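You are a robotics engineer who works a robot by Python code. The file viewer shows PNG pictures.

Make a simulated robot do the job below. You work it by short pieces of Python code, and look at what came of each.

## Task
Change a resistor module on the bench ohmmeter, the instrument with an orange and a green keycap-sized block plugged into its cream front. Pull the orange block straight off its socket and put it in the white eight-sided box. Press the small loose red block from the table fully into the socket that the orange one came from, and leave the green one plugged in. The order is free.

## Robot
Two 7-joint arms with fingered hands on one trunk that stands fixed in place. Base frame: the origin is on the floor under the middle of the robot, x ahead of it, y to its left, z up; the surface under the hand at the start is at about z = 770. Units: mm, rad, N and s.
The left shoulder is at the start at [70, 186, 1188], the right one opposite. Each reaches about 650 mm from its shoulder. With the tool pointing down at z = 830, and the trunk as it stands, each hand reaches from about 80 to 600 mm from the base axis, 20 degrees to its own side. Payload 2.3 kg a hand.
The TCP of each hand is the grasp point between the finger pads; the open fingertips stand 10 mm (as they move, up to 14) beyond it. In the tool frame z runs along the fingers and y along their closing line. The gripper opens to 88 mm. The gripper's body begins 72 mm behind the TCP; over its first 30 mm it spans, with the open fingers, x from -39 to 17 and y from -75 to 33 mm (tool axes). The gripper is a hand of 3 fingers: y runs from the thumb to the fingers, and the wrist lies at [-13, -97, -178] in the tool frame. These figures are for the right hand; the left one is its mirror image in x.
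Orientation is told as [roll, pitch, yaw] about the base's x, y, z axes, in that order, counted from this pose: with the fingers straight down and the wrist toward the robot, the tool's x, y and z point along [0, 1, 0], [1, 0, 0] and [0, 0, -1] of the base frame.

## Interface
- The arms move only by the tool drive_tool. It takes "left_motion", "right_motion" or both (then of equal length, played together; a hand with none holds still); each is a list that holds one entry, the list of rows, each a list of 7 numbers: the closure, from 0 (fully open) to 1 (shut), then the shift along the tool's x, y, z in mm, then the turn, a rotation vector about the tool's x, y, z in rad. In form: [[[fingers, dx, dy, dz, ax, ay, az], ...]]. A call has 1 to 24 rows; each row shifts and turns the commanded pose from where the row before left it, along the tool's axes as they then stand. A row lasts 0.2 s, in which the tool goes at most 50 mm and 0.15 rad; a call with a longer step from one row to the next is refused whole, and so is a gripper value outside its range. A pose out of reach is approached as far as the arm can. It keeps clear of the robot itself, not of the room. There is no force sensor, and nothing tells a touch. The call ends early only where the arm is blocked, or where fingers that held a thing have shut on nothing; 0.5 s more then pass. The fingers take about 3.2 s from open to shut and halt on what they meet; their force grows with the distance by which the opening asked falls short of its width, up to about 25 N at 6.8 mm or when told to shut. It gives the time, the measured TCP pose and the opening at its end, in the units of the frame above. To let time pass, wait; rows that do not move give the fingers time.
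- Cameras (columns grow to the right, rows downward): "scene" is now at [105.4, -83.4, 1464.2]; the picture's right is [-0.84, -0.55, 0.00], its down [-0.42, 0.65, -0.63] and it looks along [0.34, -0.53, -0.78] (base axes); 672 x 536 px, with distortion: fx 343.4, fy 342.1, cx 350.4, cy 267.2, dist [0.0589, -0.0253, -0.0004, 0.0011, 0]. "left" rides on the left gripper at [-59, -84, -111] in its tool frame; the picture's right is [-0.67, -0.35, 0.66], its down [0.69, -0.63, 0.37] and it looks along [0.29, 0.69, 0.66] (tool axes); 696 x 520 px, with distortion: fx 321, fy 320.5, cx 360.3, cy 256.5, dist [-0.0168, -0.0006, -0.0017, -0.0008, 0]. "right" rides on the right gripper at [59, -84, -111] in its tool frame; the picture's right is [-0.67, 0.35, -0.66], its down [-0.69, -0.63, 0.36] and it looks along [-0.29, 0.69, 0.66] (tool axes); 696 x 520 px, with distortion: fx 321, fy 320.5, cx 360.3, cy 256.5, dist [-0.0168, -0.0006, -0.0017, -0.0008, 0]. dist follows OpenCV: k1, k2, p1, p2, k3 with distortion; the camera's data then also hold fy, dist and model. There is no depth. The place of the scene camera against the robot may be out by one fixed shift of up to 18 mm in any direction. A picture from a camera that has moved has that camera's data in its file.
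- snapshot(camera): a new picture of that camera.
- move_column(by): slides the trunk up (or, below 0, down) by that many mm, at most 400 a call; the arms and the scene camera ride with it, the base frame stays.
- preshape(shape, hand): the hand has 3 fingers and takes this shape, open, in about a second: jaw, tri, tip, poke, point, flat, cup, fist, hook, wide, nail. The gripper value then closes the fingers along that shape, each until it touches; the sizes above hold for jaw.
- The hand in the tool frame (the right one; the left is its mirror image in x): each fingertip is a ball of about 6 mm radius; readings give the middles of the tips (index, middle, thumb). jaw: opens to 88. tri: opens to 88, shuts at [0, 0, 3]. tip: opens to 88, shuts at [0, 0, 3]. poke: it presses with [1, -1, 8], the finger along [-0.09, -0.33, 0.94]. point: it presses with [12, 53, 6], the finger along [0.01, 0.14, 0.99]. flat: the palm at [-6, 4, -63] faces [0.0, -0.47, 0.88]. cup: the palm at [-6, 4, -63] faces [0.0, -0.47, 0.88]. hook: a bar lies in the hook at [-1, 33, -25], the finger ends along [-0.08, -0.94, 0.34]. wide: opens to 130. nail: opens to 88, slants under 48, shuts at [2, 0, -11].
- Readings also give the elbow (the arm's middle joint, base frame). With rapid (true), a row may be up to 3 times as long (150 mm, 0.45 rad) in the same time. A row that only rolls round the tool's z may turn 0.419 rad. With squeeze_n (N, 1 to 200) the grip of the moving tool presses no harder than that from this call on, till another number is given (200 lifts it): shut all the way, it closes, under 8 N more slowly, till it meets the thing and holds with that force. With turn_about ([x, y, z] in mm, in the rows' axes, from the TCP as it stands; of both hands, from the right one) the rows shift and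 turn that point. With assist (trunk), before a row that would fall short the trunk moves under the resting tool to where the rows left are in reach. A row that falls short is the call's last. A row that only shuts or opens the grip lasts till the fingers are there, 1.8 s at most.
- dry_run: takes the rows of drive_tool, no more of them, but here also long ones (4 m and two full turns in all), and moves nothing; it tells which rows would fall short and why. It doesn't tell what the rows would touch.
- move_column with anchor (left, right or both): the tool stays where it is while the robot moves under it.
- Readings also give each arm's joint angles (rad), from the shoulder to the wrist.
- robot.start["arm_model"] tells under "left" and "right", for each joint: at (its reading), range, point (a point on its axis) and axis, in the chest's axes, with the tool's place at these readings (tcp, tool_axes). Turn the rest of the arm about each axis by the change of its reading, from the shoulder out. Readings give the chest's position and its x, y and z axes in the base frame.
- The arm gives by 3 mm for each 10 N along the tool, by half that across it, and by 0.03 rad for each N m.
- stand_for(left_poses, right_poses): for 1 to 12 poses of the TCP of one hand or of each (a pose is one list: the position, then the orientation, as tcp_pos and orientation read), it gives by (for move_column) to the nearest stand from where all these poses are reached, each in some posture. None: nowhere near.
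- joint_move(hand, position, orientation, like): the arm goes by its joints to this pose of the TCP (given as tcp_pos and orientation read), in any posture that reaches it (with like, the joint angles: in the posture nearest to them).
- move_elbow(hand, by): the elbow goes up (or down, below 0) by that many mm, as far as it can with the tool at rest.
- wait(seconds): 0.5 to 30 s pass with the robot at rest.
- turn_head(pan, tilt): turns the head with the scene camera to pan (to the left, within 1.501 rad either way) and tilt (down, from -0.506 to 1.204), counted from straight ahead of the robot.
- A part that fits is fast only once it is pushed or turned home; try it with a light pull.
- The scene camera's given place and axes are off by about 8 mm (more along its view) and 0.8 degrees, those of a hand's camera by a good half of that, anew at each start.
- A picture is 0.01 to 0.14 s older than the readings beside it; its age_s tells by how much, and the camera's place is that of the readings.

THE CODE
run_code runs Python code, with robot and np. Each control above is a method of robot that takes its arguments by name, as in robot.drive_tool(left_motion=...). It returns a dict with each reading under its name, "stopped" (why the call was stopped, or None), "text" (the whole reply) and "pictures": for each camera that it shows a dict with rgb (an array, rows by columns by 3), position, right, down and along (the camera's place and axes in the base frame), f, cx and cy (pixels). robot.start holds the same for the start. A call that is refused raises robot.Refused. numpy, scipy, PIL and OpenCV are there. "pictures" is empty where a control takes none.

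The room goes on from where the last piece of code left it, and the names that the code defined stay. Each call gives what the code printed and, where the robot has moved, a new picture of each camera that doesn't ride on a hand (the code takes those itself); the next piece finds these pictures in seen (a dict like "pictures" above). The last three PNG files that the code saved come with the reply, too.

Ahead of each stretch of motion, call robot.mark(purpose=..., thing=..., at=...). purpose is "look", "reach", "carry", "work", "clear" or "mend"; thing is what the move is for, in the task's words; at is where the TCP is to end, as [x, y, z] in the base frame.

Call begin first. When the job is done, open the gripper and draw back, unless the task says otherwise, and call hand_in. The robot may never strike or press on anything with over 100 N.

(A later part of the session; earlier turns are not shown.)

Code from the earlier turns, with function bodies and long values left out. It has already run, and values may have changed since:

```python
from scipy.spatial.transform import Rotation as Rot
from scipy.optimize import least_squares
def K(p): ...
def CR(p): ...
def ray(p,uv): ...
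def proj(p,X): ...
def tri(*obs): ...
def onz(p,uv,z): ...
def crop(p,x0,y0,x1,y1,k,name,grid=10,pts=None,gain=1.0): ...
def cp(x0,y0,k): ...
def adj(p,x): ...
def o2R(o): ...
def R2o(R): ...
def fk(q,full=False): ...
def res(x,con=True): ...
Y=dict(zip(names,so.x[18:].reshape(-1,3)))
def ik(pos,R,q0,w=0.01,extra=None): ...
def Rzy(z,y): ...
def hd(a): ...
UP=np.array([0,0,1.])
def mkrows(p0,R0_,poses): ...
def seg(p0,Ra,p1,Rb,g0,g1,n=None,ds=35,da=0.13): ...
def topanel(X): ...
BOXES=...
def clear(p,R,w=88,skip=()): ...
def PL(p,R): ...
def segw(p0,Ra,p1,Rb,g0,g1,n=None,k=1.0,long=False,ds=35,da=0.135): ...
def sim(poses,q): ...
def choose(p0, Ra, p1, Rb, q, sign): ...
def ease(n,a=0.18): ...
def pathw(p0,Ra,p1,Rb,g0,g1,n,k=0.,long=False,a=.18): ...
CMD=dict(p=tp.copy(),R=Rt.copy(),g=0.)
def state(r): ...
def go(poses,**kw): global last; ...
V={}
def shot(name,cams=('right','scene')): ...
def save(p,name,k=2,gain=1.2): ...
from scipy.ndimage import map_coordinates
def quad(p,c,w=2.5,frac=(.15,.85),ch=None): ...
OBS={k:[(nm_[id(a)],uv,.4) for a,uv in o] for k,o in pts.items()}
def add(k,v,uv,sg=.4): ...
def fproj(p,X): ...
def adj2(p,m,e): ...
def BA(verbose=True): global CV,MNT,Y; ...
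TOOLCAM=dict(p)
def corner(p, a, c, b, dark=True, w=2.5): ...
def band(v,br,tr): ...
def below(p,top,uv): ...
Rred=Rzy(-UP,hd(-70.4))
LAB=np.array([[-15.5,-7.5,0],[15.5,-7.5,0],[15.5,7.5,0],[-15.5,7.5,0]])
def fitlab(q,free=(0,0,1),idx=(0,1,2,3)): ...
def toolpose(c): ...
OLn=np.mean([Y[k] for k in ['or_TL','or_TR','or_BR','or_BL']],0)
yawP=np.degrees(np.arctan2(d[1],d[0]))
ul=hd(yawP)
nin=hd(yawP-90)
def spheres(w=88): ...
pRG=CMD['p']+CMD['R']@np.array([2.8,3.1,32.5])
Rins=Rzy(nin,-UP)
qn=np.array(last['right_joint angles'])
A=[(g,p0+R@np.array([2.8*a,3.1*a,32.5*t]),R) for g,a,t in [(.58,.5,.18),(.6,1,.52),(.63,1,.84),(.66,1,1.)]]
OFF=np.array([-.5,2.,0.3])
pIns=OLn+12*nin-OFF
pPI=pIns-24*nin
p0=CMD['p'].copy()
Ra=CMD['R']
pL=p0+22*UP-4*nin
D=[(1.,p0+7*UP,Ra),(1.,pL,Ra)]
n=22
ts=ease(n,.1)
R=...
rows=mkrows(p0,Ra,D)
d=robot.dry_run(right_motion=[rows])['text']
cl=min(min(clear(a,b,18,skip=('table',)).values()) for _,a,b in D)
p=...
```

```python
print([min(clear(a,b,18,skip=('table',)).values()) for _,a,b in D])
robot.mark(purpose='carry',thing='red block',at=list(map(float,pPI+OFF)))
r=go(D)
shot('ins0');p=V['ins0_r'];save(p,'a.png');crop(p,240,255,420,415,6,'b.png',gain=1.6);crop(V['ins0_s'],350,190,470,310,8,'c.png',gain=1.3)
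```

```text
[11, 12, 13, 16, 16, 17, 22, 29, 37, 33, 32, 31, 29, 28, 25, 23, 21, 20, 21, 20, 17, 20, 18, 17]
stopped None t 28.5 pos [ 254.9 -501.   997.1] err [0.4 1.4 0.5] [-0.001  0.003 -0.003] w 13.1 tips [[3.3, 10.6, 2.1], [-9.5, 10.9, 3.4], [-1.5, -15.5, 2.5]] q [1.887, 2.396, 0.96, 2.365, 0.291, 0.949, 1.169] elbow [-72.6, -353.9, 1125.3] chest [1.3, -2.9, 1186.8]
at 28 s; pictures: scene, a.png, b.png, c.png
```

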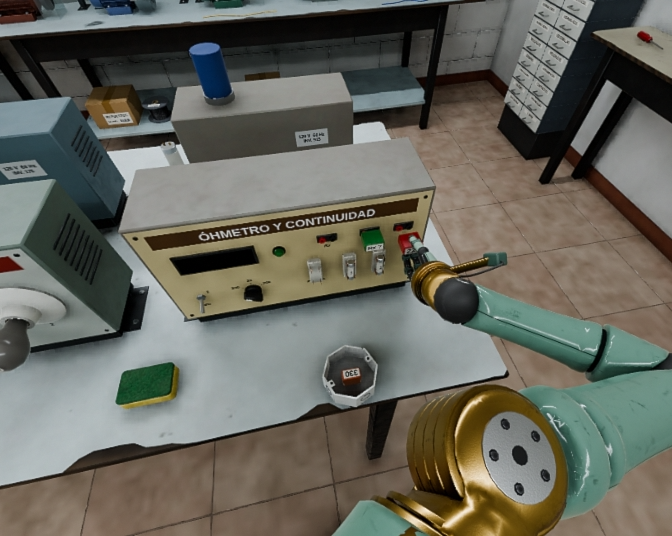

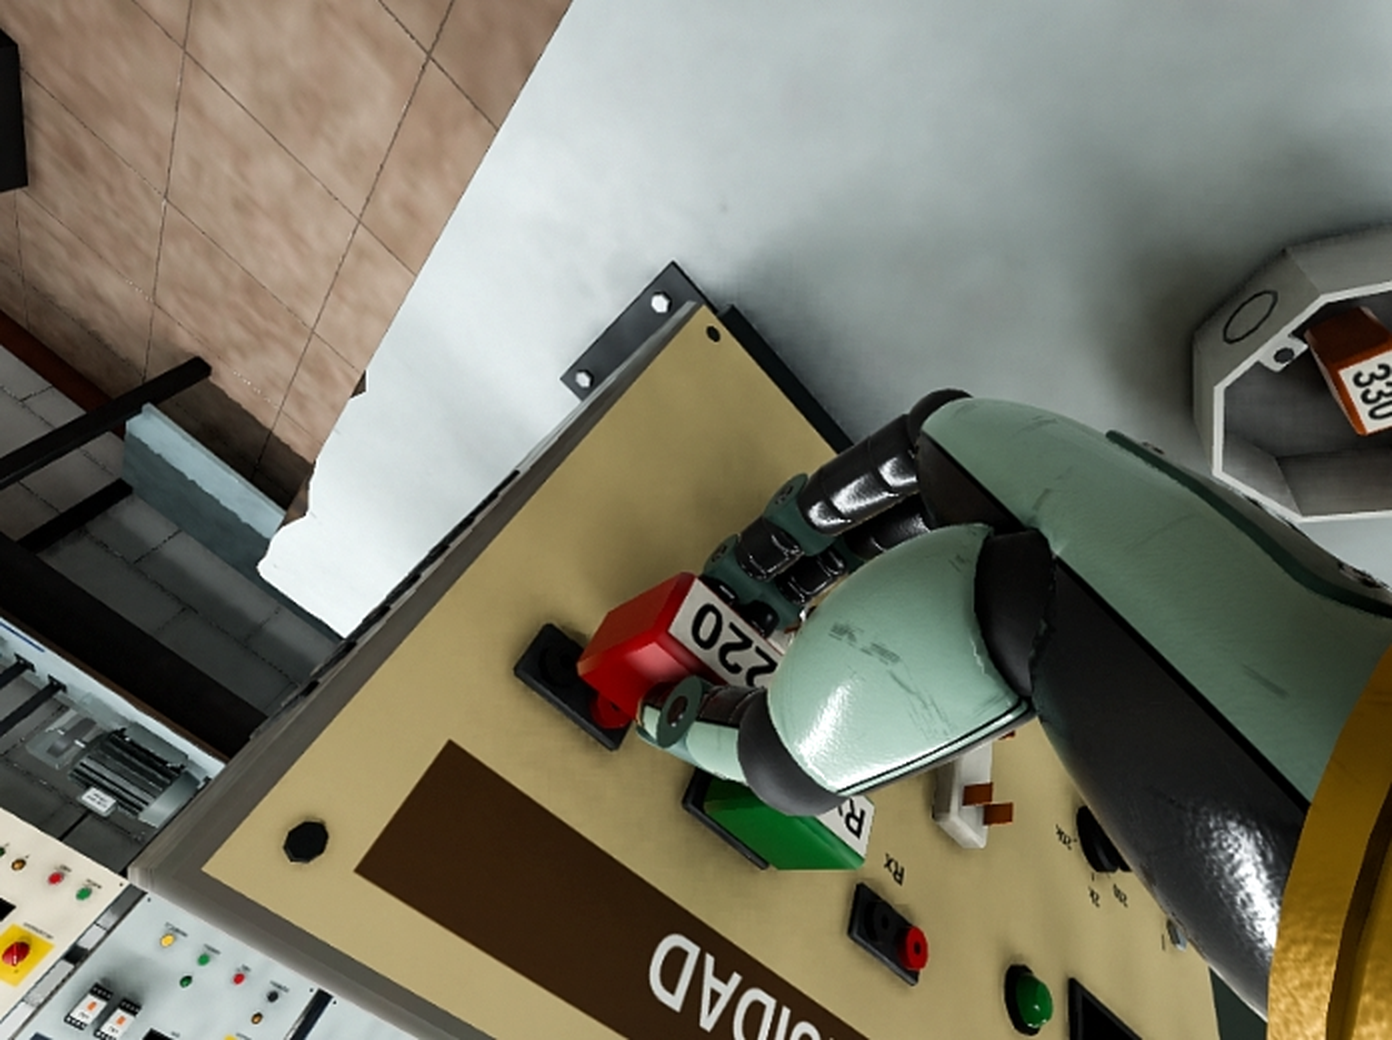

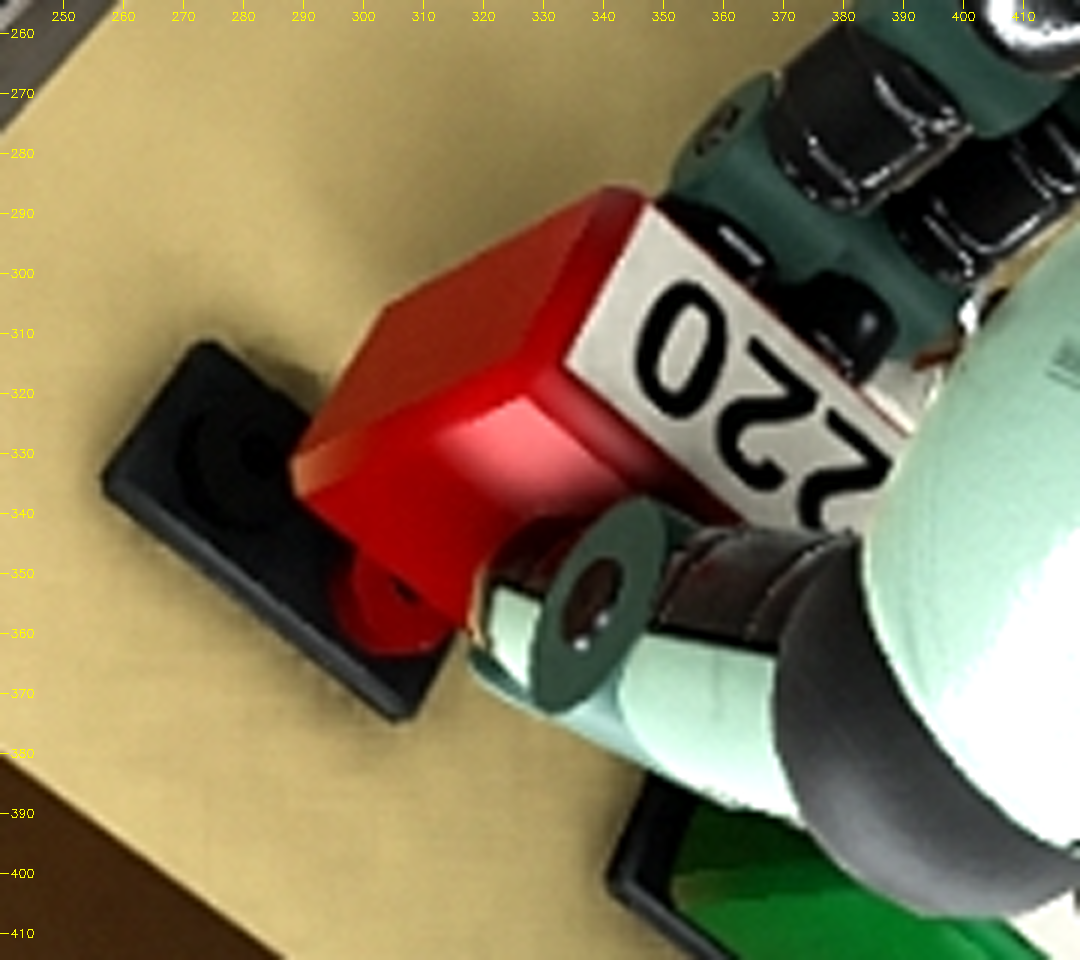

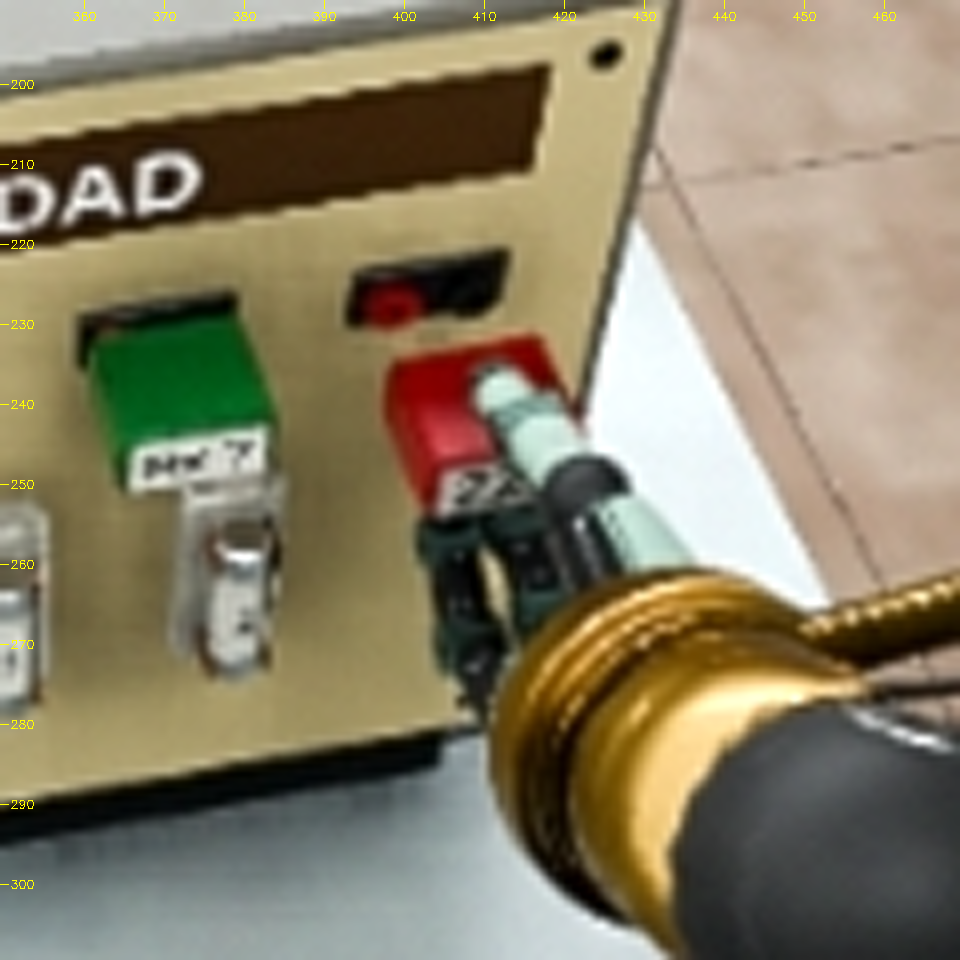

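```python
def blob(p,uv,r,dark=True):
    g=p['rgb'].astype(float)@np.array([.299,.587,.114]);uv=np.array(uv,float)
    for _ in range(4):
        yy,xx=np.mgrid[int(uv[1])-r-1:int(uv[1])+r+3,int(uv[0])-r-1:int(uv[0])+r+3];m=np.hypot(xx-uv[0],yy-uv[1])<=r;v=g[yy,xx]*(-1 if dark else 1)
        a,b=np.percentile(v[m],[15,92]);w=np.clip((v-a)/(b-a)*2-.5,0,1)*m;uv=np.array([(w*xx).sum(),(w*yy).sum()])/w.sum()
    return uv
def addpanel(v):
    c=adj2(V[v],MNT['right'],np.zeros(6))
    for k in ['bandBR','bandTR','screwBR','bolt1','bolt2','screwTR']: OBS[k]=[o for o in OBS[k] if o[0]!=v]
    sT=blob(V[v],fproj(c,Y['screwTR']),16);sh=sT-fproj(c,Y['screwTR'])
    a,b=band(v,fproj(c,Y['bandBR'])+sh,fproj(c,Y['bandTR'])+sh);a,b=band(v,a,b);add('bandBR',v,a,.15);add('bandTR',v,b,.15);add('screwTR',v,sT,.5)
    add('screwBR',v,blob(V[v],fproj(c,Y['screwBR']),5),.3)
    for k in('bolt1','bolt2'): add(k,v,blob(V[v],fproj(c,Y[k]),6,False),.3)
for v in ['pre_r','grip_r','out_r','ins0_r']: addpanel(v)
add('ear2','ins0_r',blob(V['ins0_r'],(642,177.5),7),.4);add('rxR','ins0_r',(916/2-.5,947/2-.5),.5)
sc=cp(350,190,8);add('screwTR','ins0_s',sc(605,55));add('bandTR','ins0_s',sc(552,62));add('bandBR','ins0_s',sc(532,170))
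for k in ('screwTL','screwBL'): add(k,'ins0_s',blob(V['ins0_s'],OBS[k][0][1],3),.4)
BA();TC=adj2(TOOLCAM,MNT['right'],np.zeros(6))
```

```text
cost 221.39386930962144 mount [ 0.745 -0.177 -2.161  0.001  0.007  0.005] +- [0.566 0.543 1.636 0.002 0.002 0.002]
{'box_r': [-0.6, -0.8, 2.4], 'drop_r': [-0.4, -3.0, 0.9], 'grip_r': [-0.7, 1.4, 0.1], 'ins0_r': [-1.6, -0.3, -0.7], 'ins0_s': [-0.1, 0.0, 0.0], 'l0': [-0.1, 0.1, 0.2], 'out_r': [-1.2, -0.5, 0.6], 'pre_r': [-0.6, 0.1, 0.5], 'pre_s': [0.1, -0.1, -0.2], 'r0': [-0.7, 0.5, 0.7], 'rpre_r': [-0.3, -0.7, 0.7], 's0': [0.1, -0.2, 0.3]}
screwBR [ 260.4 -556.9  838.2] [[0.7, -0.9], [1.0, 0.8], [0.1, -0.3], [0.1, 0.2], [0.3, -0.2], [0.4, 0.3]]
screwTL [ 596.6 -225.6 1067.2] [[0.4, 0.1], [-0.0, -0.5], [0.3, 0.0], [0.3, -0.0], [0.1, -0.2]]
screwBL [ 595.9 -226.   838. ] [[-0.1, 0.2], [0.8, -1.0], [0.1, 0.0], [-0.3, -0.0]]
bandTL [ 590.5 -234.4 1065.9] [[0.2, 0.1], [-0.0, 0.0], [-0.2, -0.1]]
bandBL [ 589.3 -234.2 1035.5] [[0.4, -0.1], [0.0, -0.4], [-0.1, -0.1]]
bandBR [ 267.  -547.7 1035.6] [[0.5, 0.4], [-1.4, 0.1], [-0.1, -0.0], [0.1, 0.0], [-0.1, 0.1], [0.0, 0.0], [0.5, 0.1]]
dispBL [ 576.8 -244.7  964.9] [[0.2, 0.1], [0.1, 0.5], [-0.4, 0.2]]
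dispBR [ 479.7 -341.9  964.7] [[-0.2, -0.1], [0.1, -0.4], [0.3, 0.0]]
or_TL [ 266.5 -495.5 1011.8] [[0.9, -0.9], [0.8, -0.1], [0.1, -0.0]]
or_TR [ 243.9 -516.  1012.7] [[0.5, -1.1], [0.6, -0.6], [0.2, -0.0], [-0.1, -0.1]]
or_BR [ 243.1 -515.7  998.9] [[0.2, -1.3], [0.1, 0.4], [-0.1, 0.3], [0.1, -0.2]]
or_BL [ 265.4 -495.2  997.8] [[0.6, -1.0], [0.0, 0.9], [0.1, -0.1], [-0.1, 0.5]]
gr_TL [ 315.5 -450.6 1009.1] [[-0.8, -0.6], [0.7, -1.1], [0.4, 0.0]]
gr_TR [ 291.  -472.4 1010.8] [[0.3, -1.1], [0.6, 0.2], [0.2, -0.1]]
gr_BR [ 293.1 -472.2  993.8] [[-1.4, -1.3], [0.1, -0.7], [-0.0, 0.3]]
gr_BL [ 315.3 -450.2  993.7] [[-1.2, -0.9], [0.1, -0.8], [-0.0, 0.2]]
red1 [ 299.4 -438.   805.4] [[-1.7, 0.9], [-0.1, 0.1], [0.0, 0.1], [-0.0, 0.0]]
red2 [ 269.7 -448.3  805.7] [[-1.9, 1.2], [-0.1, -0.2], [-0.0, -0.2], [0.0, -0.0]]
red3 [ 264.4 -433.8  806. ] [[-1.4, 0.8], [-0.2, 0.0], [-0.0, 0.0], [0.0, 0.0]]
red4 [ 294.2 -423.1  806.1] [[-1.6, 0.9], [-0.2, -0.3], [-0.0, -0.8], [0.0, -0.0]]
ear1 [ 273.4 -267.7  822.7] [[0.3, 0.3], [0.4, 0.6], [1.4, -0.3], [-0.3, -0.3], [0.3, 0.0]]
ear2 [ 241.9 -344.6  822.8] [[-0.3, 0.1], [0.1, 0.2], [2.2, 0.2], [-0.6, 0.6], [2.4, -0.0], [-1.4, -2.1]]
spot [ 480.7 -310.8  779. ] [[-0.4, 0.4], [-0.1, 0.0], [3.9, 0.7]]
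spot2 [ 429.6 -342.2  778. ] [[-0.4, 0.3], [0.0, 0.0], [1.3, 0.7]]
bandTR [ 267.8 -548.  1065.9] [[-1.9, -0.1], [0.0, -0.1], [-0.0, 0.1], [0.0, -0.0], [-0.0, 0.0], [0.2, 0.1]]
bolt1 [ 259.3 -591.5  818.6] [[-0.5, 1.4], [-0.8, 0.6], [1.2, -0.6], [-0.5, 0.6], [0.3, -0.1]]
bolt2 [ 309.4 -641.6  818.6] [[-1.9, 1.7], [-0.8, 0.5], [0.9, -0.3], [-0.4, 0.5], [0.1, -0.1]]
screwTR [ 260.3 -555.9 1065.8] [[-0.3, 0.0], [-0.0, -0.0], [-0.2, -0.1], [0.0, -0.0], [-0.1, -0.1], [-0.5, -0.0]]
jackR [ 290.4 -525.4 1002.1] [[0.2, -0.6], [0.1, -0.6]]
rxR [ 392.7 -422.9 1001.4] [[-0.2, 0.2], [0.1, -0.3], [-0.3, 0.2], [0.2, 0.0], [0.2, 0.6]]
at 28 s; pictures: none, as the robot has not moved
```

```python
d=Y['bandBL']+Y['bandTL']-Y['bandBR']-Y['bandTR'];yawP=np.degrees(np.arctan2(d[1],d[0]));ul=hd(yawP);nin=hd(yawP-90)
OLn=np.mean([Y[k] for k in ['or_TL','or_TR','or_BR','or_BL']],0);PO=OLn+nin*((Y['bandBR']-OLn)@nin);Rins=Rzy(nin,-UP)
RL=np.mean([Y[f'red{i}'] for i in range(1,5)],0);d=Y['red1']+Y['red4']-Y['red2']-Y['red3'];Rred0=Rzy(-UP,hd(np.degrees(np.arctan2(d[1],d[0]))-90))
def vproj(p,X):
    c=(X-p['position'])@p['M'].T;x,y=c[:,0]/c[:,2],c[:,1]/c[:,2];k1,k2,p1,p2,k3=p['dist'];r_=x*x+y*y;f=1+k1*r_+k2*r_*r_
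    return np.c_[p['f']*(x*f+2*p1*x*y+p2*(r_+2*x*x))+p['cx'],p['fy']*(y*f+p1*(r_+2*y*y)+2*p2*x*y)+p['cy']]
def edges(m):
    a,b,bc,Lb=m
    return [((14,-7.5,0),(1,-7.5,0),'L'),((15.5,-6,0),(15.5,6,0),'L'),((14,7.5,0),(-6,7.5,0),'L'),((a,bc,5),(a,bc,Lb-3),'S'),((a,bc-1.5,Lb),(a,-bc+1.5,Lb),'S'),((a-4,-b,Lb),(3,-b,Lb),'S')]
def edgepts(c,t,R,m,w=2.):
    im=c['rgb'].astype(float);out=[];cen=vproj(c,(t+R@[0,0,0])[None])[0]
    for A_,B_,kind in edges(m):
        U=vproj(c,t+np.linspace(A_,B_,14)@R.T);tt=U[-1]-U[0];tt/=np.linalg.norm(tt);n=np.array([-tt[1],tt[0]]);ss=np.linspace(-w,w,41)
        cx=U[:,0,None]+ss*n[0];cy=U[:,1,None]+ss*n[1]
        v=np.stack([map_coordinates(im[...,k],[cy,cx],order=3) for k in range(3)],-1);gr=np.gradient(v,axis=1)
        dd=(gr@[.1,.6,.3])*np.sign((cen-U[7])@n) if kind=='L' else np.linalg.norm(gr,axis=-1)
        E=[]
        for u,d in zip(U,dd):
            j=np.argmax(d);ww=np.clip(d-d[j]*.5,0,None)*(abs(ss-ss[j])<1.3)+1e-9;E.append(u+n*(ww@ss)/ww.sum())
        out.append(np.array(E))
    return out
def eres(c,t,R,m,E):
    r=[]
    for (A_,B_,k),e in zip(edges(m),E):
        U=vproj(c,t+np.array([A_,B_])@R.T);tt=U[1]-U[0];tt/=np.linalg.norm(tt);r.append((e-U[0])@[-tt[1],tt[0]])
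    return np.array(r)
known=[('pre_r',OLn,Rins),('grip_r',OLn,Rins),('rpre_r',RL,Rred0)]
m=np.array([18,9.5,7.5,34.])
for it in range(4):
    Es=[edgepts(CV[v],t,R,m,3 if it<2 else 2) for v,t,R in known]
    m=least_squares(lambda m:np.r_[np.concatenate([eres(CV[v],t,R,m,E).ravel() for (v,t,R),E in zip(known,Es)]),(m[3]-34.2)*3],m,loss='soft_l1',f_scale=.3).x
print(m)
for (v,t,R),E in zip(known,Es): r=eres(CV[v],t,R,m,E);print(v,r.mean(1),r.std(1))
BM=m
gx,gy=np.meshgrid(np.arange(-15,16.6,.4),np.arange(-8.4,8.1,.4));G=np.c_[gx.ravel(),gy.ravel(),0*gx.ravel()]
from scipy.ndimage import gaussian_filter
def gray(c,sg): return gaussian_filter(c['rgb'].astype(float)@[.1,.6,.3],sg)
U=vproj(CV['rpre_r'],RL+G@Rred0.T);TEX=map_coordinates(gray(CV['rpre_r'],.6),[U[:,1],U[:,0]],order=1)
def fitblock(c,t,R,photo=True,xmin=lambda y:-3-(y+7.5)*.5):
    g=gray(c,.9);msk=G[:,0]>xmin(G[:,1])
    for it in range(6):
        E=edgepts(c,t,R,BM,3 if it<3 else 2)
        def f(x):
            t2=t+x[:3];R2=R@Rot.from_rotvec(x[3:]).as_matrix();r=eres(c,t2,R2,BM,E).ravel()/.3
            if photo:
                U=vproj(c,t2+G[msk]@R2.T);v=map_coordinates(g,[U[:,1],U[:,0]],order=1);T=TEX[msk];A_=np.c_[T,T*G[msk,0],T*G[msk,1],np.ones(msk.sum())]
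                r=np.r_[r,(v-A_@np.linalg.lstsq(A_,v,rcond=None)[0])/20]
            return r
        so=least_squares(f,np.zeros(6),loss='soft_l1',diff_step=None,x_scale=[1,1,1,.02,.02,.02]);t=t+so.x[:3];R=R@Rot.from_rotvec(so.x[3:]).as_matrix()
    r=eres(c,t,R,BM,E);print(' cost',round(so.cost,1),r.mean(1),r.std(1))
    return t,R,E
def rel(t,R): return 'label',np.round(Rins.T@(t-OLn),2),'back',np.round(Rins.T@(t+R[:,2]*34.3-OLn)-[0,0,34.3],2),'rot',np.round(np.degrees(Rot.from_matrix(Rins.T@R).as_rotvec()),2)
for v,init,ph in [('grip_r',(-.3,.5,-6.3),False),('rgrip_r',(0,-1.5,-12),True),('ins0_r',(-1,-2.5,-12),True)]:
    c=CV[v] if v in CV else adj2(V[v],MNT['right'],np.zeros(6));tt,TR=toolpose(c)
    t,R,E=fitblock(c,tt+TR@np.array(init),TR,ph)
    print(v,'in tool',TR.T@(t-tt),np.degrees(Rot.from_matrix(TR.T@R).as_rotvec()),'tips in block',np.round((tt+V[v]['tips']@TR.T-t)@R,1).tolist())
    if v!='rgrip_r': print('  ',rel(t,R))
crop(c,270,270,400,380,8,'a.png',gain=1.6,pts=np.concatenate([vproj(c,t+np.linspace(a,b,8)@R.T) for a,b,_ in edges(BM)]))
cs=CV['ins0_s'];a_,b_=BM[0],BM[1]
cor=np.array([[x,y,z] for x in(-a_,a_) for y in (-b_+1,) for z in (0,34.2)]+LAB.tolist())
crop(cs,385,212,430,262,16,'b.png',gain=1.4,pts=vproj(cs,t+cor@R.T))
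crop(CV['s0'],385,212,430,262,16,'c.png',gain=1.4,pts=vproj(CV['s0'],OLn+cor@Rins.T))
```

```text
[19.016  8.259  3.791 34.196]
pre_r [-0.362  0.798  0.462 -0.207 -0.052 -0.079] [0.119 0.086 0.133 0.544 0.037 0.283]
grip_r [-0.623  1.197  0.333 -0.367  0.677 -0.611] [0.368 0.105 0.253 0.503 0.067 0.624]
rpre_r [ 0.367 -0.574 -0.203  1.484 -1.639  1.888] [0.056 0.092 0.034 0.695 0.089 0.022]
 cost 146.4 [-0.195  0.16   0.238  1.509 -0.22   0.179] [1.148 0.26  0.44  0.121 0.096 1.151]
grip_r in tool [-8.313 14.769 13.263] [6.059 1.743 1.24 ] tips in block [[16.5, -2.0, -9.6], [0.1, 0.0, -10.6], [9.3, -27.7, -8.4]]
   ('label', array([-11.39,  22.34,  25.36]), 'back', array([-10.85,  18.86,  25.18]), 'rot', array([5.82, 0.85, 1.29]))
 cost 2179.5 [ 0.045 -0.72   0.374 -0.843  0.191 -0.288] [1.299 0.62  0.762 1.134 0.922 1.025]
rgrip_r in tool [-3.457  2.972 -7.184] [4.866 4.123 2.46 ] tips in block [[6.4, 8.1, 9.1], [-5.5, 9.2, 8.5], [1.5, -18.3, 10.8]]
 cost 327.1 [ 0.726 -0.315 -0.69   1.025 -0.381  0.448] [0.055 0.07  0.129 1.256 0.127 0.141]
ins0_r in tool [ -2.123  -6.673 -13.619] [ 2.201 -3.17   0.82 ] tips in block [[6.5, 17.8, 14.7], [-6.2, 18.3, 16.7], [1.4, -8.2, 16.4]]
   ('label', array([ -4.59,   0.05, -18.37]), 'back', array([ -6.89,  -1.17, -18.47]), 'rot', array([ 2.03, -3.85,  0.58]))
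at 28 s; pictures: a.png, b.png, c.png
```

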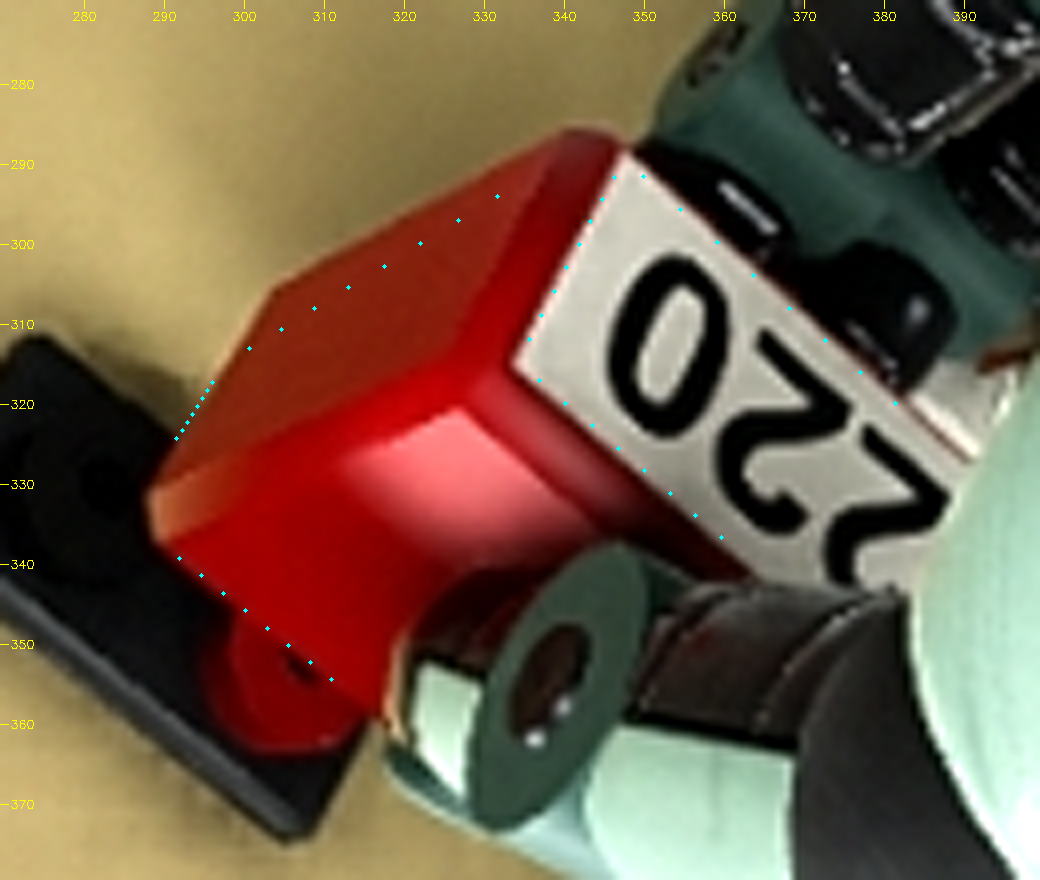

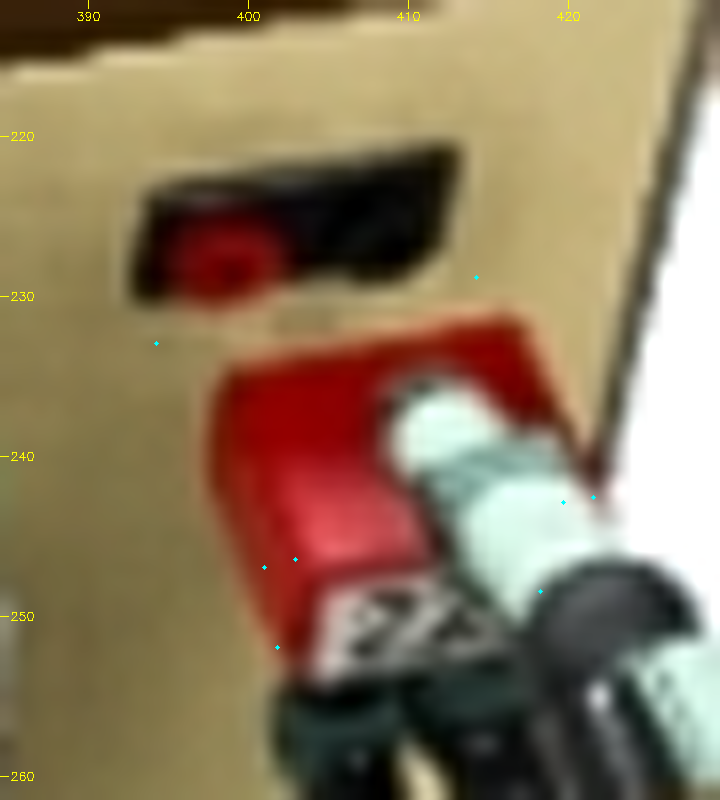

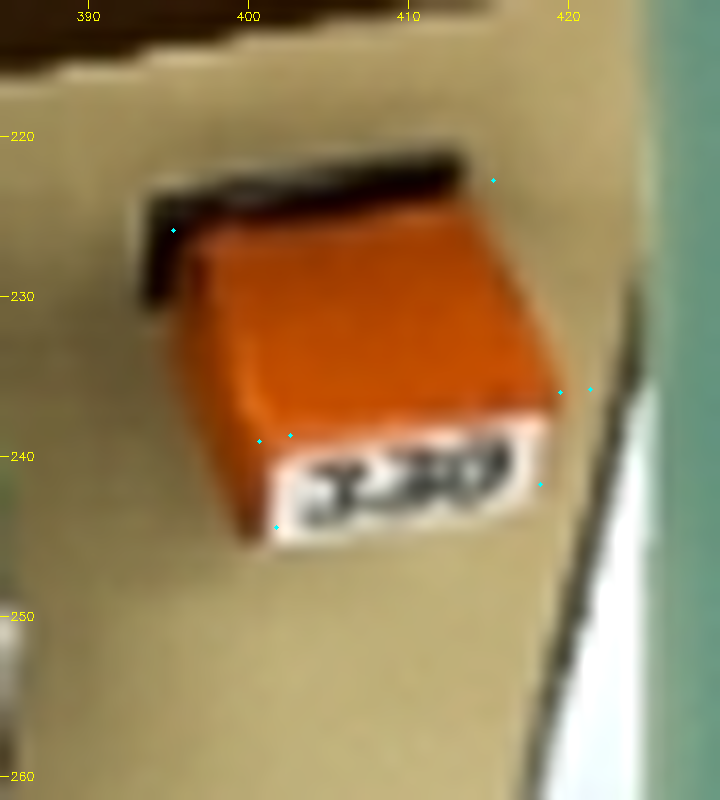

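```python
import scipy.optimize as sopt
def least_squares(f,x0,**kw):
    if kw.get('max_nfev')==30:
        x0=sopt.least_squares(f,x0,method='lm').x
    return sopt.least_squares(f,x0,**kw)
BA();TC=adj2(TOOLCAM,MNT['right'],np.zeros(6))
```

```text
cost 44.34684501280729 mount [ 1.571 -2.759  2.725 -0.003  0.008  0.008] +- [0.489 0.427 1.479 0.001 0.001 0.002]
{'box_r': [0.1, 0.7, 0.5], 'drop_r': [-0.3, -0.3, 0.1], 'grip_r': [0.9, 0.1, -0.3], 'ins0_r': [-0.2, -0.8, -1.1], 'ins0_s': [0.0, 0.0, 0.1], 'l0': [0.0, 0.0, 0.1], 'out_r': [-0.2, -0.3, 0.3], 'pre_r': [0.3, 0.5, 0.1], 'pre_s': [-0.0, -0.0, -0.0], 'r0': [-0.2, 0.2, 0.1], 'rpre_r': [-0.2, -0.1, 0.1], 's0': [0.1, -0.1, -0.1]}
screwBR [ 268.6 -561.3  824.4] [[0.1, 0.1], [0.1, 0.2], [-0.2, -0.1], [-0.1, -0.1], [-0.1, -0.1], [0.3, 0.2]]
screwTL [ 605.6 -225.9 1059.5] [[-0.0, 0.1], [0.2, 0.0], [0.1, 0.1], [0.0, 0.0], [-0.0, -0.1]]
screwBL [ 605.6 -226.   824.4] [[0.0, 0.2], [0.3, -0.1], [-0.0, 0.2], [-0.0, 0.0]]
bandTL [ 597.6 -234.6 1059.5] [[-0.0, 0.0], [-0.0, -0.2], [0.1, -0.1]]
bandBL [ 597.5 -234.5 1027.7] [[0.1, -0.1], [-0.0, -0.1], [-0.1, -0.0]]
bandBR [ 277.  -553.8 1027.8] [[-0.2, 0.1], [0.0, -0.1], [-0.0, -0.0], [-0.0, 0.0], [-0.0, -0.0], [0.0, 0.0], [0.0, 0.2]]
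dispBL [ 583.3 -244.8  958. ] [[0.2, -0.2], [-0.2, 0.1], [-0.2, 0.0]]
dispBR [ 485.7 -343.2  958. ] [[0.1, -0.1], [-0.1, -0.1], [-0.0, -0.1]]
or_TL [ 273.9 -498.  1004.3] [[0.5, 0.2], [0.2, -0.3], [0.0, -0.0]]
or_TR [ 251.6 -519.7 1004.4] [[0.1, -0.1], [0.4, -0.5], [0.0, -0.0], [-0.0, -0.0]]
or_BR [ 251.7 -519.9  989.2] [[-0.7, -0.2], [0.1, 0.1], [-0.0, 0.1], [0.0, -0.1]]
or_BL [ 273.6 -497.9  989.3] [[-0.3, 0.1], [-0.3, 0.4], [-0.0, -0.1], [-0.0, 0.5]]
gr_TL [ 319.7 -452.5 1004.2] [[0.3, 0.1], [0.1, -0.1], [0.0, -0.0]]
gr_TR [ 297.8 -474.2 1004. ] [[-0.1, -0.0], [-0.0, 0.0], [-0.0, 0.0]]
gr_BR [ 297.3 -474.3  989. ] [[-0.3, -0.6], [-0.4, 0.2], [0.0, -0.0]]
gr_BL [ 319.5 -452.3  989. ] [[-0.2, -0.4], [-0.2, 0.1], [0.0, 0.0]]
red1 [ 300.8 -440.   805.9] [[-0.0, 0.1], [0.0, 0.2], [-0.1, 0.3], [-0.0, 0.0]]
red2 [ 271.7 -450.2  805.9] [[-0.4, 0.5], [0.1, -0.1], [-0.1, -0.1], [0.0, -0.1]]
red3 [ 266.5 -436.   806.2] [[0.0, -0.0], [-0.0, 0.1], [0.0, 0.1], [-0.0, 0.0]]
red4 [ 295.7 -425.4  806.5] [[0.1, -0.0], [-0.1, -0.1], [0.1, -0.5], [0.0, 0.0]]
ear1 [ 277.3 -269.2  819. ] [[0.2, 0.0], [0.3, -0.0], [0.2, 0.3], [-0.1, 0.0], [0.1, 0.1]]
ear2 [ 245.3 -346.5  819.1] [[0.1, 0.1], [-0.2, 0.1], [0.4, 0.6], [0.1, 0.3], [0.5, 0.3], [-1.7, -2.0]]
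spot [ 484.9 -310.4  773.4] [[-0.4, 0.2], [0.0, 0.0], [0.9, 0.4]]
spot2 [ 434.8 -343.9  771. ] [[-0.1, -0.3], [-0.1, -0.1], [-0.2, 1.2]]
bandTR [ 277.2 -553.9 1059.6] [[-0.0, -0.0], [0.0, -0.0], [0.0, -0.0], [0.0, 0.0], [-0.0, -0.0], [0.1, -0.2]]
bolt1 [ 278.9 -608.4  780.7] [[0.2, 0.0], [-0.1, -0.1], [0.0, 0.1], [-0.1, -0.0], [0.2, 0.0]]
bolt2 [ 335.1 -664.8  780.7] [[0.1, 0.1], [-0.1, 0.1], [-0.0, -0.0], [0.0, 0.1], [0.2, -0.1]]
screwTR [ 268.5 -561.5 1059.6] [[0.0, -0.0], [-0.0, 0.1], [0.0, -0.1], [0.0, 0.1], [-0.0, -0.0], [-0.0, 0.0]]
jackR [ 293.9 -526.8  996.7] [[0.0, -0.0], [0.0, -0.0]]
rxR [ 396.4 -424.4  996.7] [[-0.0, -0.1], [-0.4, -0.3], [0.2, -0.1], [-0.4, 0.7], [0.1, 0.5]]
at 28 s; pictures: none, as the robot has not moved
```

```python
OBS['ear2']=[o for o in OBS['ear2'] if o[0]!='ins0_r']
BA(False);TC=adj2(TOOLCAM,MNT['right'],np.zeros(6))
def frames():
    global yawP,ul,nin,OLn,PO,Rins,RL,Rred0
    d=Y['bandBL']+Y['bandTL']-Y['bandBR']-Y['bandTR'];yawP=np.degrees(np.arctan2(d[1],d[0]));ul=hd(yawP);nin=hd(yawP-90)
    OLn=np.mean([Y[k] for k in ['or_TL','or_TR','or_BR','or_BL']],0);PO=OLn+nin*((Y['bandBR']-OLn)@nin);Rins=Rzy(nin,-UP)
    RL=np.mean([Y[f'red{i}'] for i in range(1,5)],0);d=Y['red1']+Y['red4']-Y['red2']-Y['red3'];Rred0=Rzy(-UP,hd(np.degrees(np.arctan2(d[1],d[0]))-90))
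frames()
known=[('pre_r',OLn,Rins),('grip_r',OLn,Rins),('rpre_r',RL,Rred0)]
m=np.array([18,9.5,7.5,34.])
for it in range(4):
    Es=[edgepts(CV[v],t,R,m,3 if it<2 else 2) for v,t,R in known]
    m=least_squares(lambda m:np.r_[np.concatenate([eres(CV[v],t,R,m,E).ravel() for (v,t,R),E in zip(known,Es)]),(m[3]-34.2)*3],m,loss='soft_l1',f_scale=.3).x
print(m);BM=m
for (v,t,R),E in zip(known,Es): r=eres(CV[v],t,R,m,E);print(v,r.mean(1),r.std(1))
U=vproj(CV['rpre_r'],RL+G@Rred0.T);TEX=map_coordinates(gray(CV['rpre_r'],.6),[U[:,1],U[:,0]],order=1)
for v,init,ph in [('grip_r',(-.3,.5,-6.3),False),('rgrip_r',(0,-1.5,-12),True),('ins0_r',(-1,-2.5,-12),False),('ins0_r',(-1,-2.5,-12),True)]:
    c=CV[v] if v in CV else adj2(V[v],MNT['right'],np.zeros(6));tt,TR=toolpose(c)
    t,R,E=fitblock(c,tt+TR@np.array(init),TR,ph)
    print(v,'in tool',TR.T@(t-tt),np.degrees(Rot.from_matrix(TR.T@R).as_rotvec()),'tips in block',np.round((tt+V[v]['tips']@TR.T-t)@R,1).tolist())
    if v!='rgrip_r': print('  ',rel(t,R))
crop(c,270,270,400,380,8,'a.png',gain=1.6,pts=np.concatenate([vproj(c,t+np.linspace(a,b,8)@R.T) for a,b,_ in edges(BM)]))
cs=CV['ins0_s'];a_,b_=BM[0],BM[1]
cor=np.array([[x,y,z] for x in(-a_,a_) for y in (-b_+1,) for z in (0,34.2)]+LAB.tolist())
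crop(cs,385,212,430,262,16,'b.png',gain=1.4,pts=vproj(cs,t+cor@R.T))
crop(CV['s0'],385,212,430,262,16,'c.png',gain=1.4,pts=vproj(CV['s0'],OLn+cor@Rins.T))
```

```text
cost 28.02023550565542 mount [ 1.568 -2.691  2.62  -0.002  0.008  0.008] +- [0.487 0.426 1.475 0.001 0.001 0.002]
{'box_r': [0.1, 0.8, 0.6], 'drop_r': [-0.3, -0.3, 0.0], 'grip_r': [0.9, 0.0, -0.4], 'ins0_r': [-0.2, -0.7, -1.0], 'ins0_s': [0.0, 0.0, 0.1], 'l0': [0.0, 0.0, 0.1], 'out_r': [-0.2, -0.3, 0.3], 'pre_r': [0.3, 0.5, 0.1], 'pre_s': [-0.0, -0.0, -0.0], 'r0': [-0.2, 0.2, 0.1], 'rpre_r': [-0.2, -0.1, 0.2], 's0': [0.1, -0.1, -0.1]}
[17.449  9.084  9.04  34.119]
pre_r [ 0.041  0.002 -0.077 -0.121  0.032  0.08 ] [0.055 0.095 0.04  0.191 0.098 0.071]
grip_r [-0.124  0.03  -0.157  0.017 -0.202 -0.113] [0.302 0.071 0.139 0.109 0.371 0.051]
rpre_r [-0.007  0.025  0.008  0.068  0.156  0.043] [0.03  0.083 0.058 0.094 0.128 0.091]
 cost 11.4 [-0.057  0.013  0.011  0.028 -0.004  0.002] [0.279 0.086 0.136 0.097 0.359 0.062]
grip_r in tool [-0.107  0.554 -6.618] [ 0.096  0.112 -0.375] tips in block [[7.9, 13.7, 9.6], [-8.5, 15.3, 9.3], [1.5, -12.2, 8.3]]
   ('label', array([ 0.03,  0.  , -0.14]), 'back', array([-0.07,  0.05, -0.14]), 'rot', array([-0.08, -0.18, -0.33]))
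 cost 154.9 [ 0.044 -0.046 -0.145  0.163 -0.064 -0.04 ] [0.033 0.078 0.054 0.107 0.392 0.049]
rgrip_r in tool [ -0.82   -2.853 -12.848] [ 0.076 -1.739  3.117] tips in block [[5.3, 13.2, 14.8], [-6.6, 14.5, 15.4], [0.1, -13.2, 14.8]]
 cost 7.1 [-0.007 -0.001  0.01   0.025 -0.087  0.012] [0.057 0.091 0.067 0.095 0.317 0.118]
ins0_r in tool [ -1.412  -3.401 -13.733] [ 0.075 -1.474 -0.043] tips in block [[5.1, 14.0, 15.7], [-7.7, 14.3, 17.3], [0.3, -12.1, 16.2]]
   ('label', array([ -1.51,  -4.76, -24.98]), 'back', array([ -2.33,  -4.7 , -24.99]), 'rot', array([-0.09, -1.38, -0.25]))
 cost 201.9 [ 0.067  0.001 -0.292  0.175 -0.038 -0.053] [0.056 0.114 0.056 0.098 0.327 0.114]
ins0_r in tool [ -1.789  -2.791 -12.874] [ 0.459 -1.343 -0.149] tips in block [[5.4, 13.5, 14.7], [-7.4, 13.8, 16.3], [0.7, -12.6, 15.5]]
   ('label', array([ -1.88,  -4.14, -24.12]), 'back', array([ -2.63,  -4.31, -24.13]), 'rot', array([ 0.29, -1.25, -0.36]))
at 28 s; pictures: a.png, b.png, c.png
```

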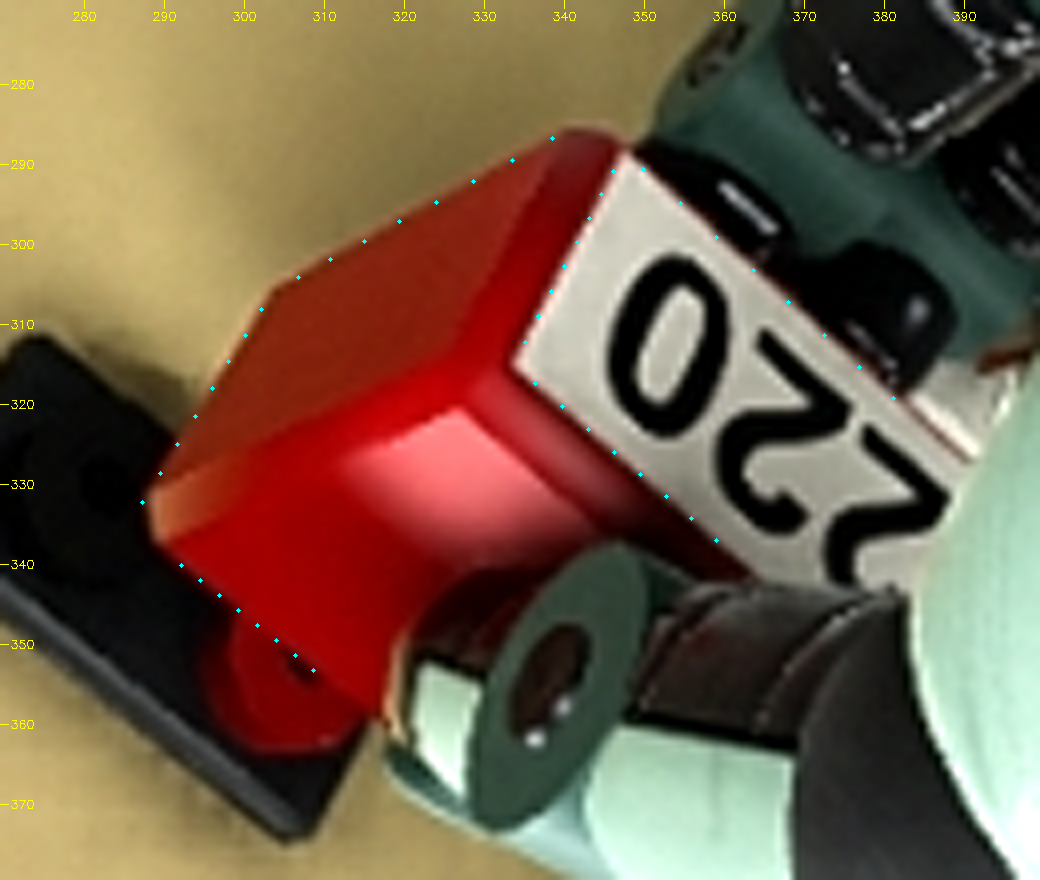

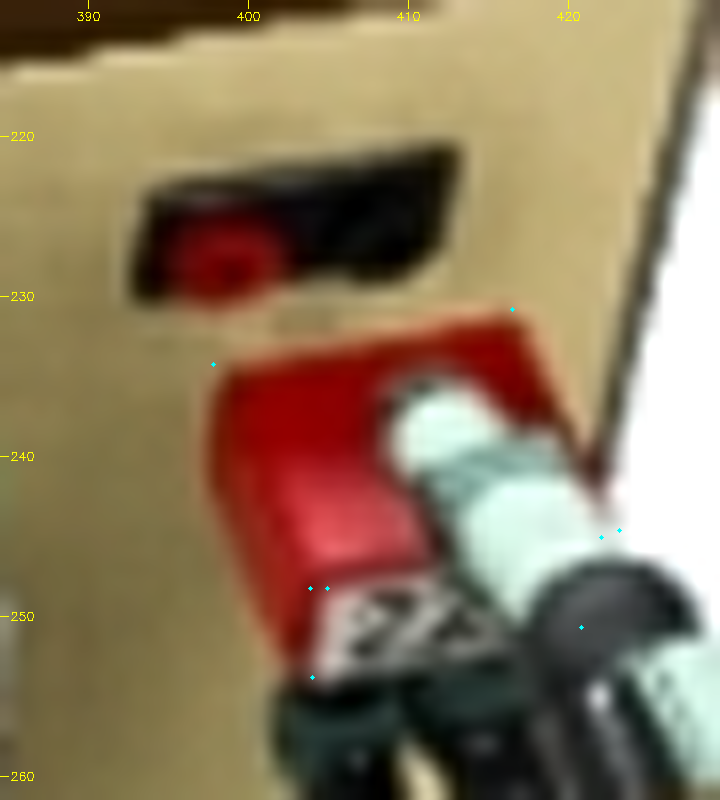

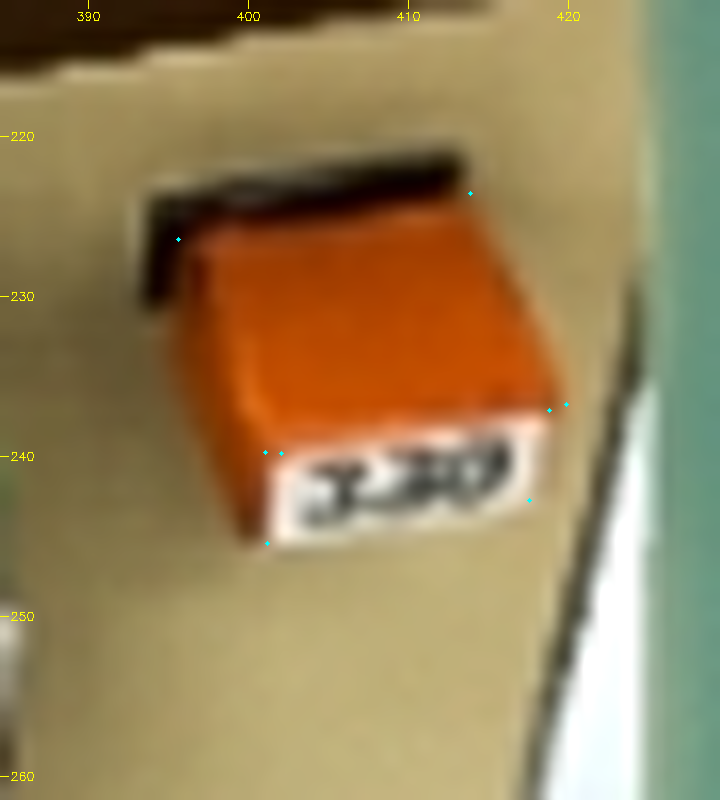

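```python
def pnp(v):
    # camera pose against the fixed panel points
    c=adj2(V[v],MNT['right'],np.zeros(6));ob=[]
    sT=blob(V[v],fproj(c,Y['screwTR']),16);sh=sT-fproj(c,Y['screwTR'])
    a,b=band(v,fproj(c,Y['bandBR'])+sh,fproj(c,Y['bandTR'])+sh);a,b=band(v,a,b)
    ob=[('bandBR',a,.15),('bandTR',b,.15),('screwTR',sT,.4),('screwBR',blob(V[v],fproj(c,Y['screwBR']),5),.3)]+[(k,blob(V[v],fproj(c,Y[k]),6,False),.3) for k in('bolt1','bolt2')]
    f=lambda e:np.r_[np.concatenate([(fproj(adj2(V[v],MNT['right'],e),Y[k])-uv)/s_ for k,uv,s_ in ob]),e[:3]/.8,e[3:]/.0012]
    so=sopt.least_squares(f,np.zeros(6),x_scale='jac');print(' pnp',round(so.cost,1),so.x);CV[v]=adj2(V[v],MNT['right'],so.x);return CV[v]
def measure(v,init):
    c=pnp(v);tt,TR=toolpose(c)
    t,R,E=fitblock(c,tt+TR@init[0],TR@init[1],False);print(' edges',rel(t,R))
    t2,R2,E=fitblock(c,t,R,True);print(' photo',rel(t2,R2))
    t=.7*t+.3*t2
    print(' in tool',TR.T@(t-tt),np.degrees(Rot.from_matrix(TR.T@R).as_rotvec()),'tool rel seat',Rins.T@(tt-OLn))
    crop(c,250,265,400,385,7,'a.png',gain=1.6,pts=np.concatenate([vproj(c,t+np.linspace(a,b,8)@R.T) for a,b,_ in edges(BM)]))
    return t,R,tt,TR
def aim(t,R,tt,TR,dz):
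    dR=Rins@R.T;newtt=OLn+nin*dz+dR@(tt-t);return CMD['p']+(newtt-tt),dR@CMD['R']
t,R,tt,TR=measure('ins0_r',(np.array([-1.4,-3.4,-13.7]),np.eye(3)))
INH=(TR.T@(t-tt),TR.T@R)
p1,R1=aim(t,R,tt,TR,-8);print(Rins.T@(p1-CMD['p']))
p0,Ra=CMD['p'].copy(),CMD['R'];dl=Rins.T@(p1-p0);rv=Rot.from_matrix(Ra.T@R1).as_rotvec()
if np.linalg.norm(dl-[1.9,4.6,16.7])<1.5:
    robot.mark(purpose='carry',thing='red block',at=list(map(float,p1+OFF)))
    r=go([(1.,p0+Rins@(dl*[a,a,b]),Ra@Rot.from_rotvec(rv*a).as_matrix()) for a,b in [(.55,.3),(1,.7),(1,1)]])
    shot('ins1');t,R,tt,TR=measure('ins1_r',INH);crop(V['ins1_s'],385,212,430,262,16,'b.png',gain=1.4)
```

```text
pnp 1.5 [-0.117 -0.711 -1.018 -0.     0.     0.   ]
 cost 7.1 [-0.007 -0.001  0.01   0.025 -0.087  0.012] [0.057 0.091 0.067 0.095 0.317 0.118]
 edges ('label', array([ -1.53,  -4.74, -24.9 ]), 'back', array([ -2.35,  -4.68, -24.91]), 'rot', array([-0.1 , -1.37, -0.26]))
 cost 201.9 [ 0.067  0.001 -0.292  0.175 -0.038 -0.053] [0.056 0.114 0.056 0.098 0.327 0.114]
 photo ('label', array([ -1.9 ,  -4.13, -24.04]), 'back', array([ -2.65,  -4.3 , -24.05]), 'rot', array([ 0.28, -1.24, -0.36]))
 in tool [ -1.525  -3.218 -13.475] [ 0.075 -1.474 -0.043] tool rel seat [ -0.08   -1.308 -11.181]
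[ 1.949  4.545 16.608]
stopped None t 29.3 pos [ 263.8 -514.9  992.3] err [-1.   0.7  0.2] [0.001 0.004 0.006] w 13.1 tips [[3.3, 10.6, 2.1], [-9.5, 10.9, 3.4], [-1.5, -15.5, 2.5]] q [1.927, 2.342, 0.937, 2.286, 0.3, 0.941, 1.183] elbow [-62.3, -364.6, 1123.3] chest [1.7, -3.3, 1186.8]
 pnp 0.8 [ 0.62   0.179  0.091 -0.001  0.     0.   ]
 cost 9.9 [-0.001  0.007  0.013  0.035 -0.092  0.011] [0.045 0.077 0.089 0.074 0.447 0.084]
 edges ('label', array([ 0.84,  0.25, -8.99]), 'back', array([ 0.6 ,  0.34, -8.99]), 'rot', array([-0.15, -0.39, -0.07]))
 cost 203.3 [ 0.06   0.032 -0.302  0.222 -0.139 -0.025] [0.046 0.095 0.079 0.093 0.652 0.083]
 photo ('label', array([ 0.46,  0.87, -8.1 ]), 'back', array([ 0.27,  0.75, -8.1 ]), 'rot', array([ 0.21, -0.31, -0.12]))
 in tool [ -1.532  -3.222 -13.52 ] [ 0.091 -1.478 -0.239] tool rel seat [2.504 3.719 4.752]
at 29 s; pictures: scene, a.png, b.png
```

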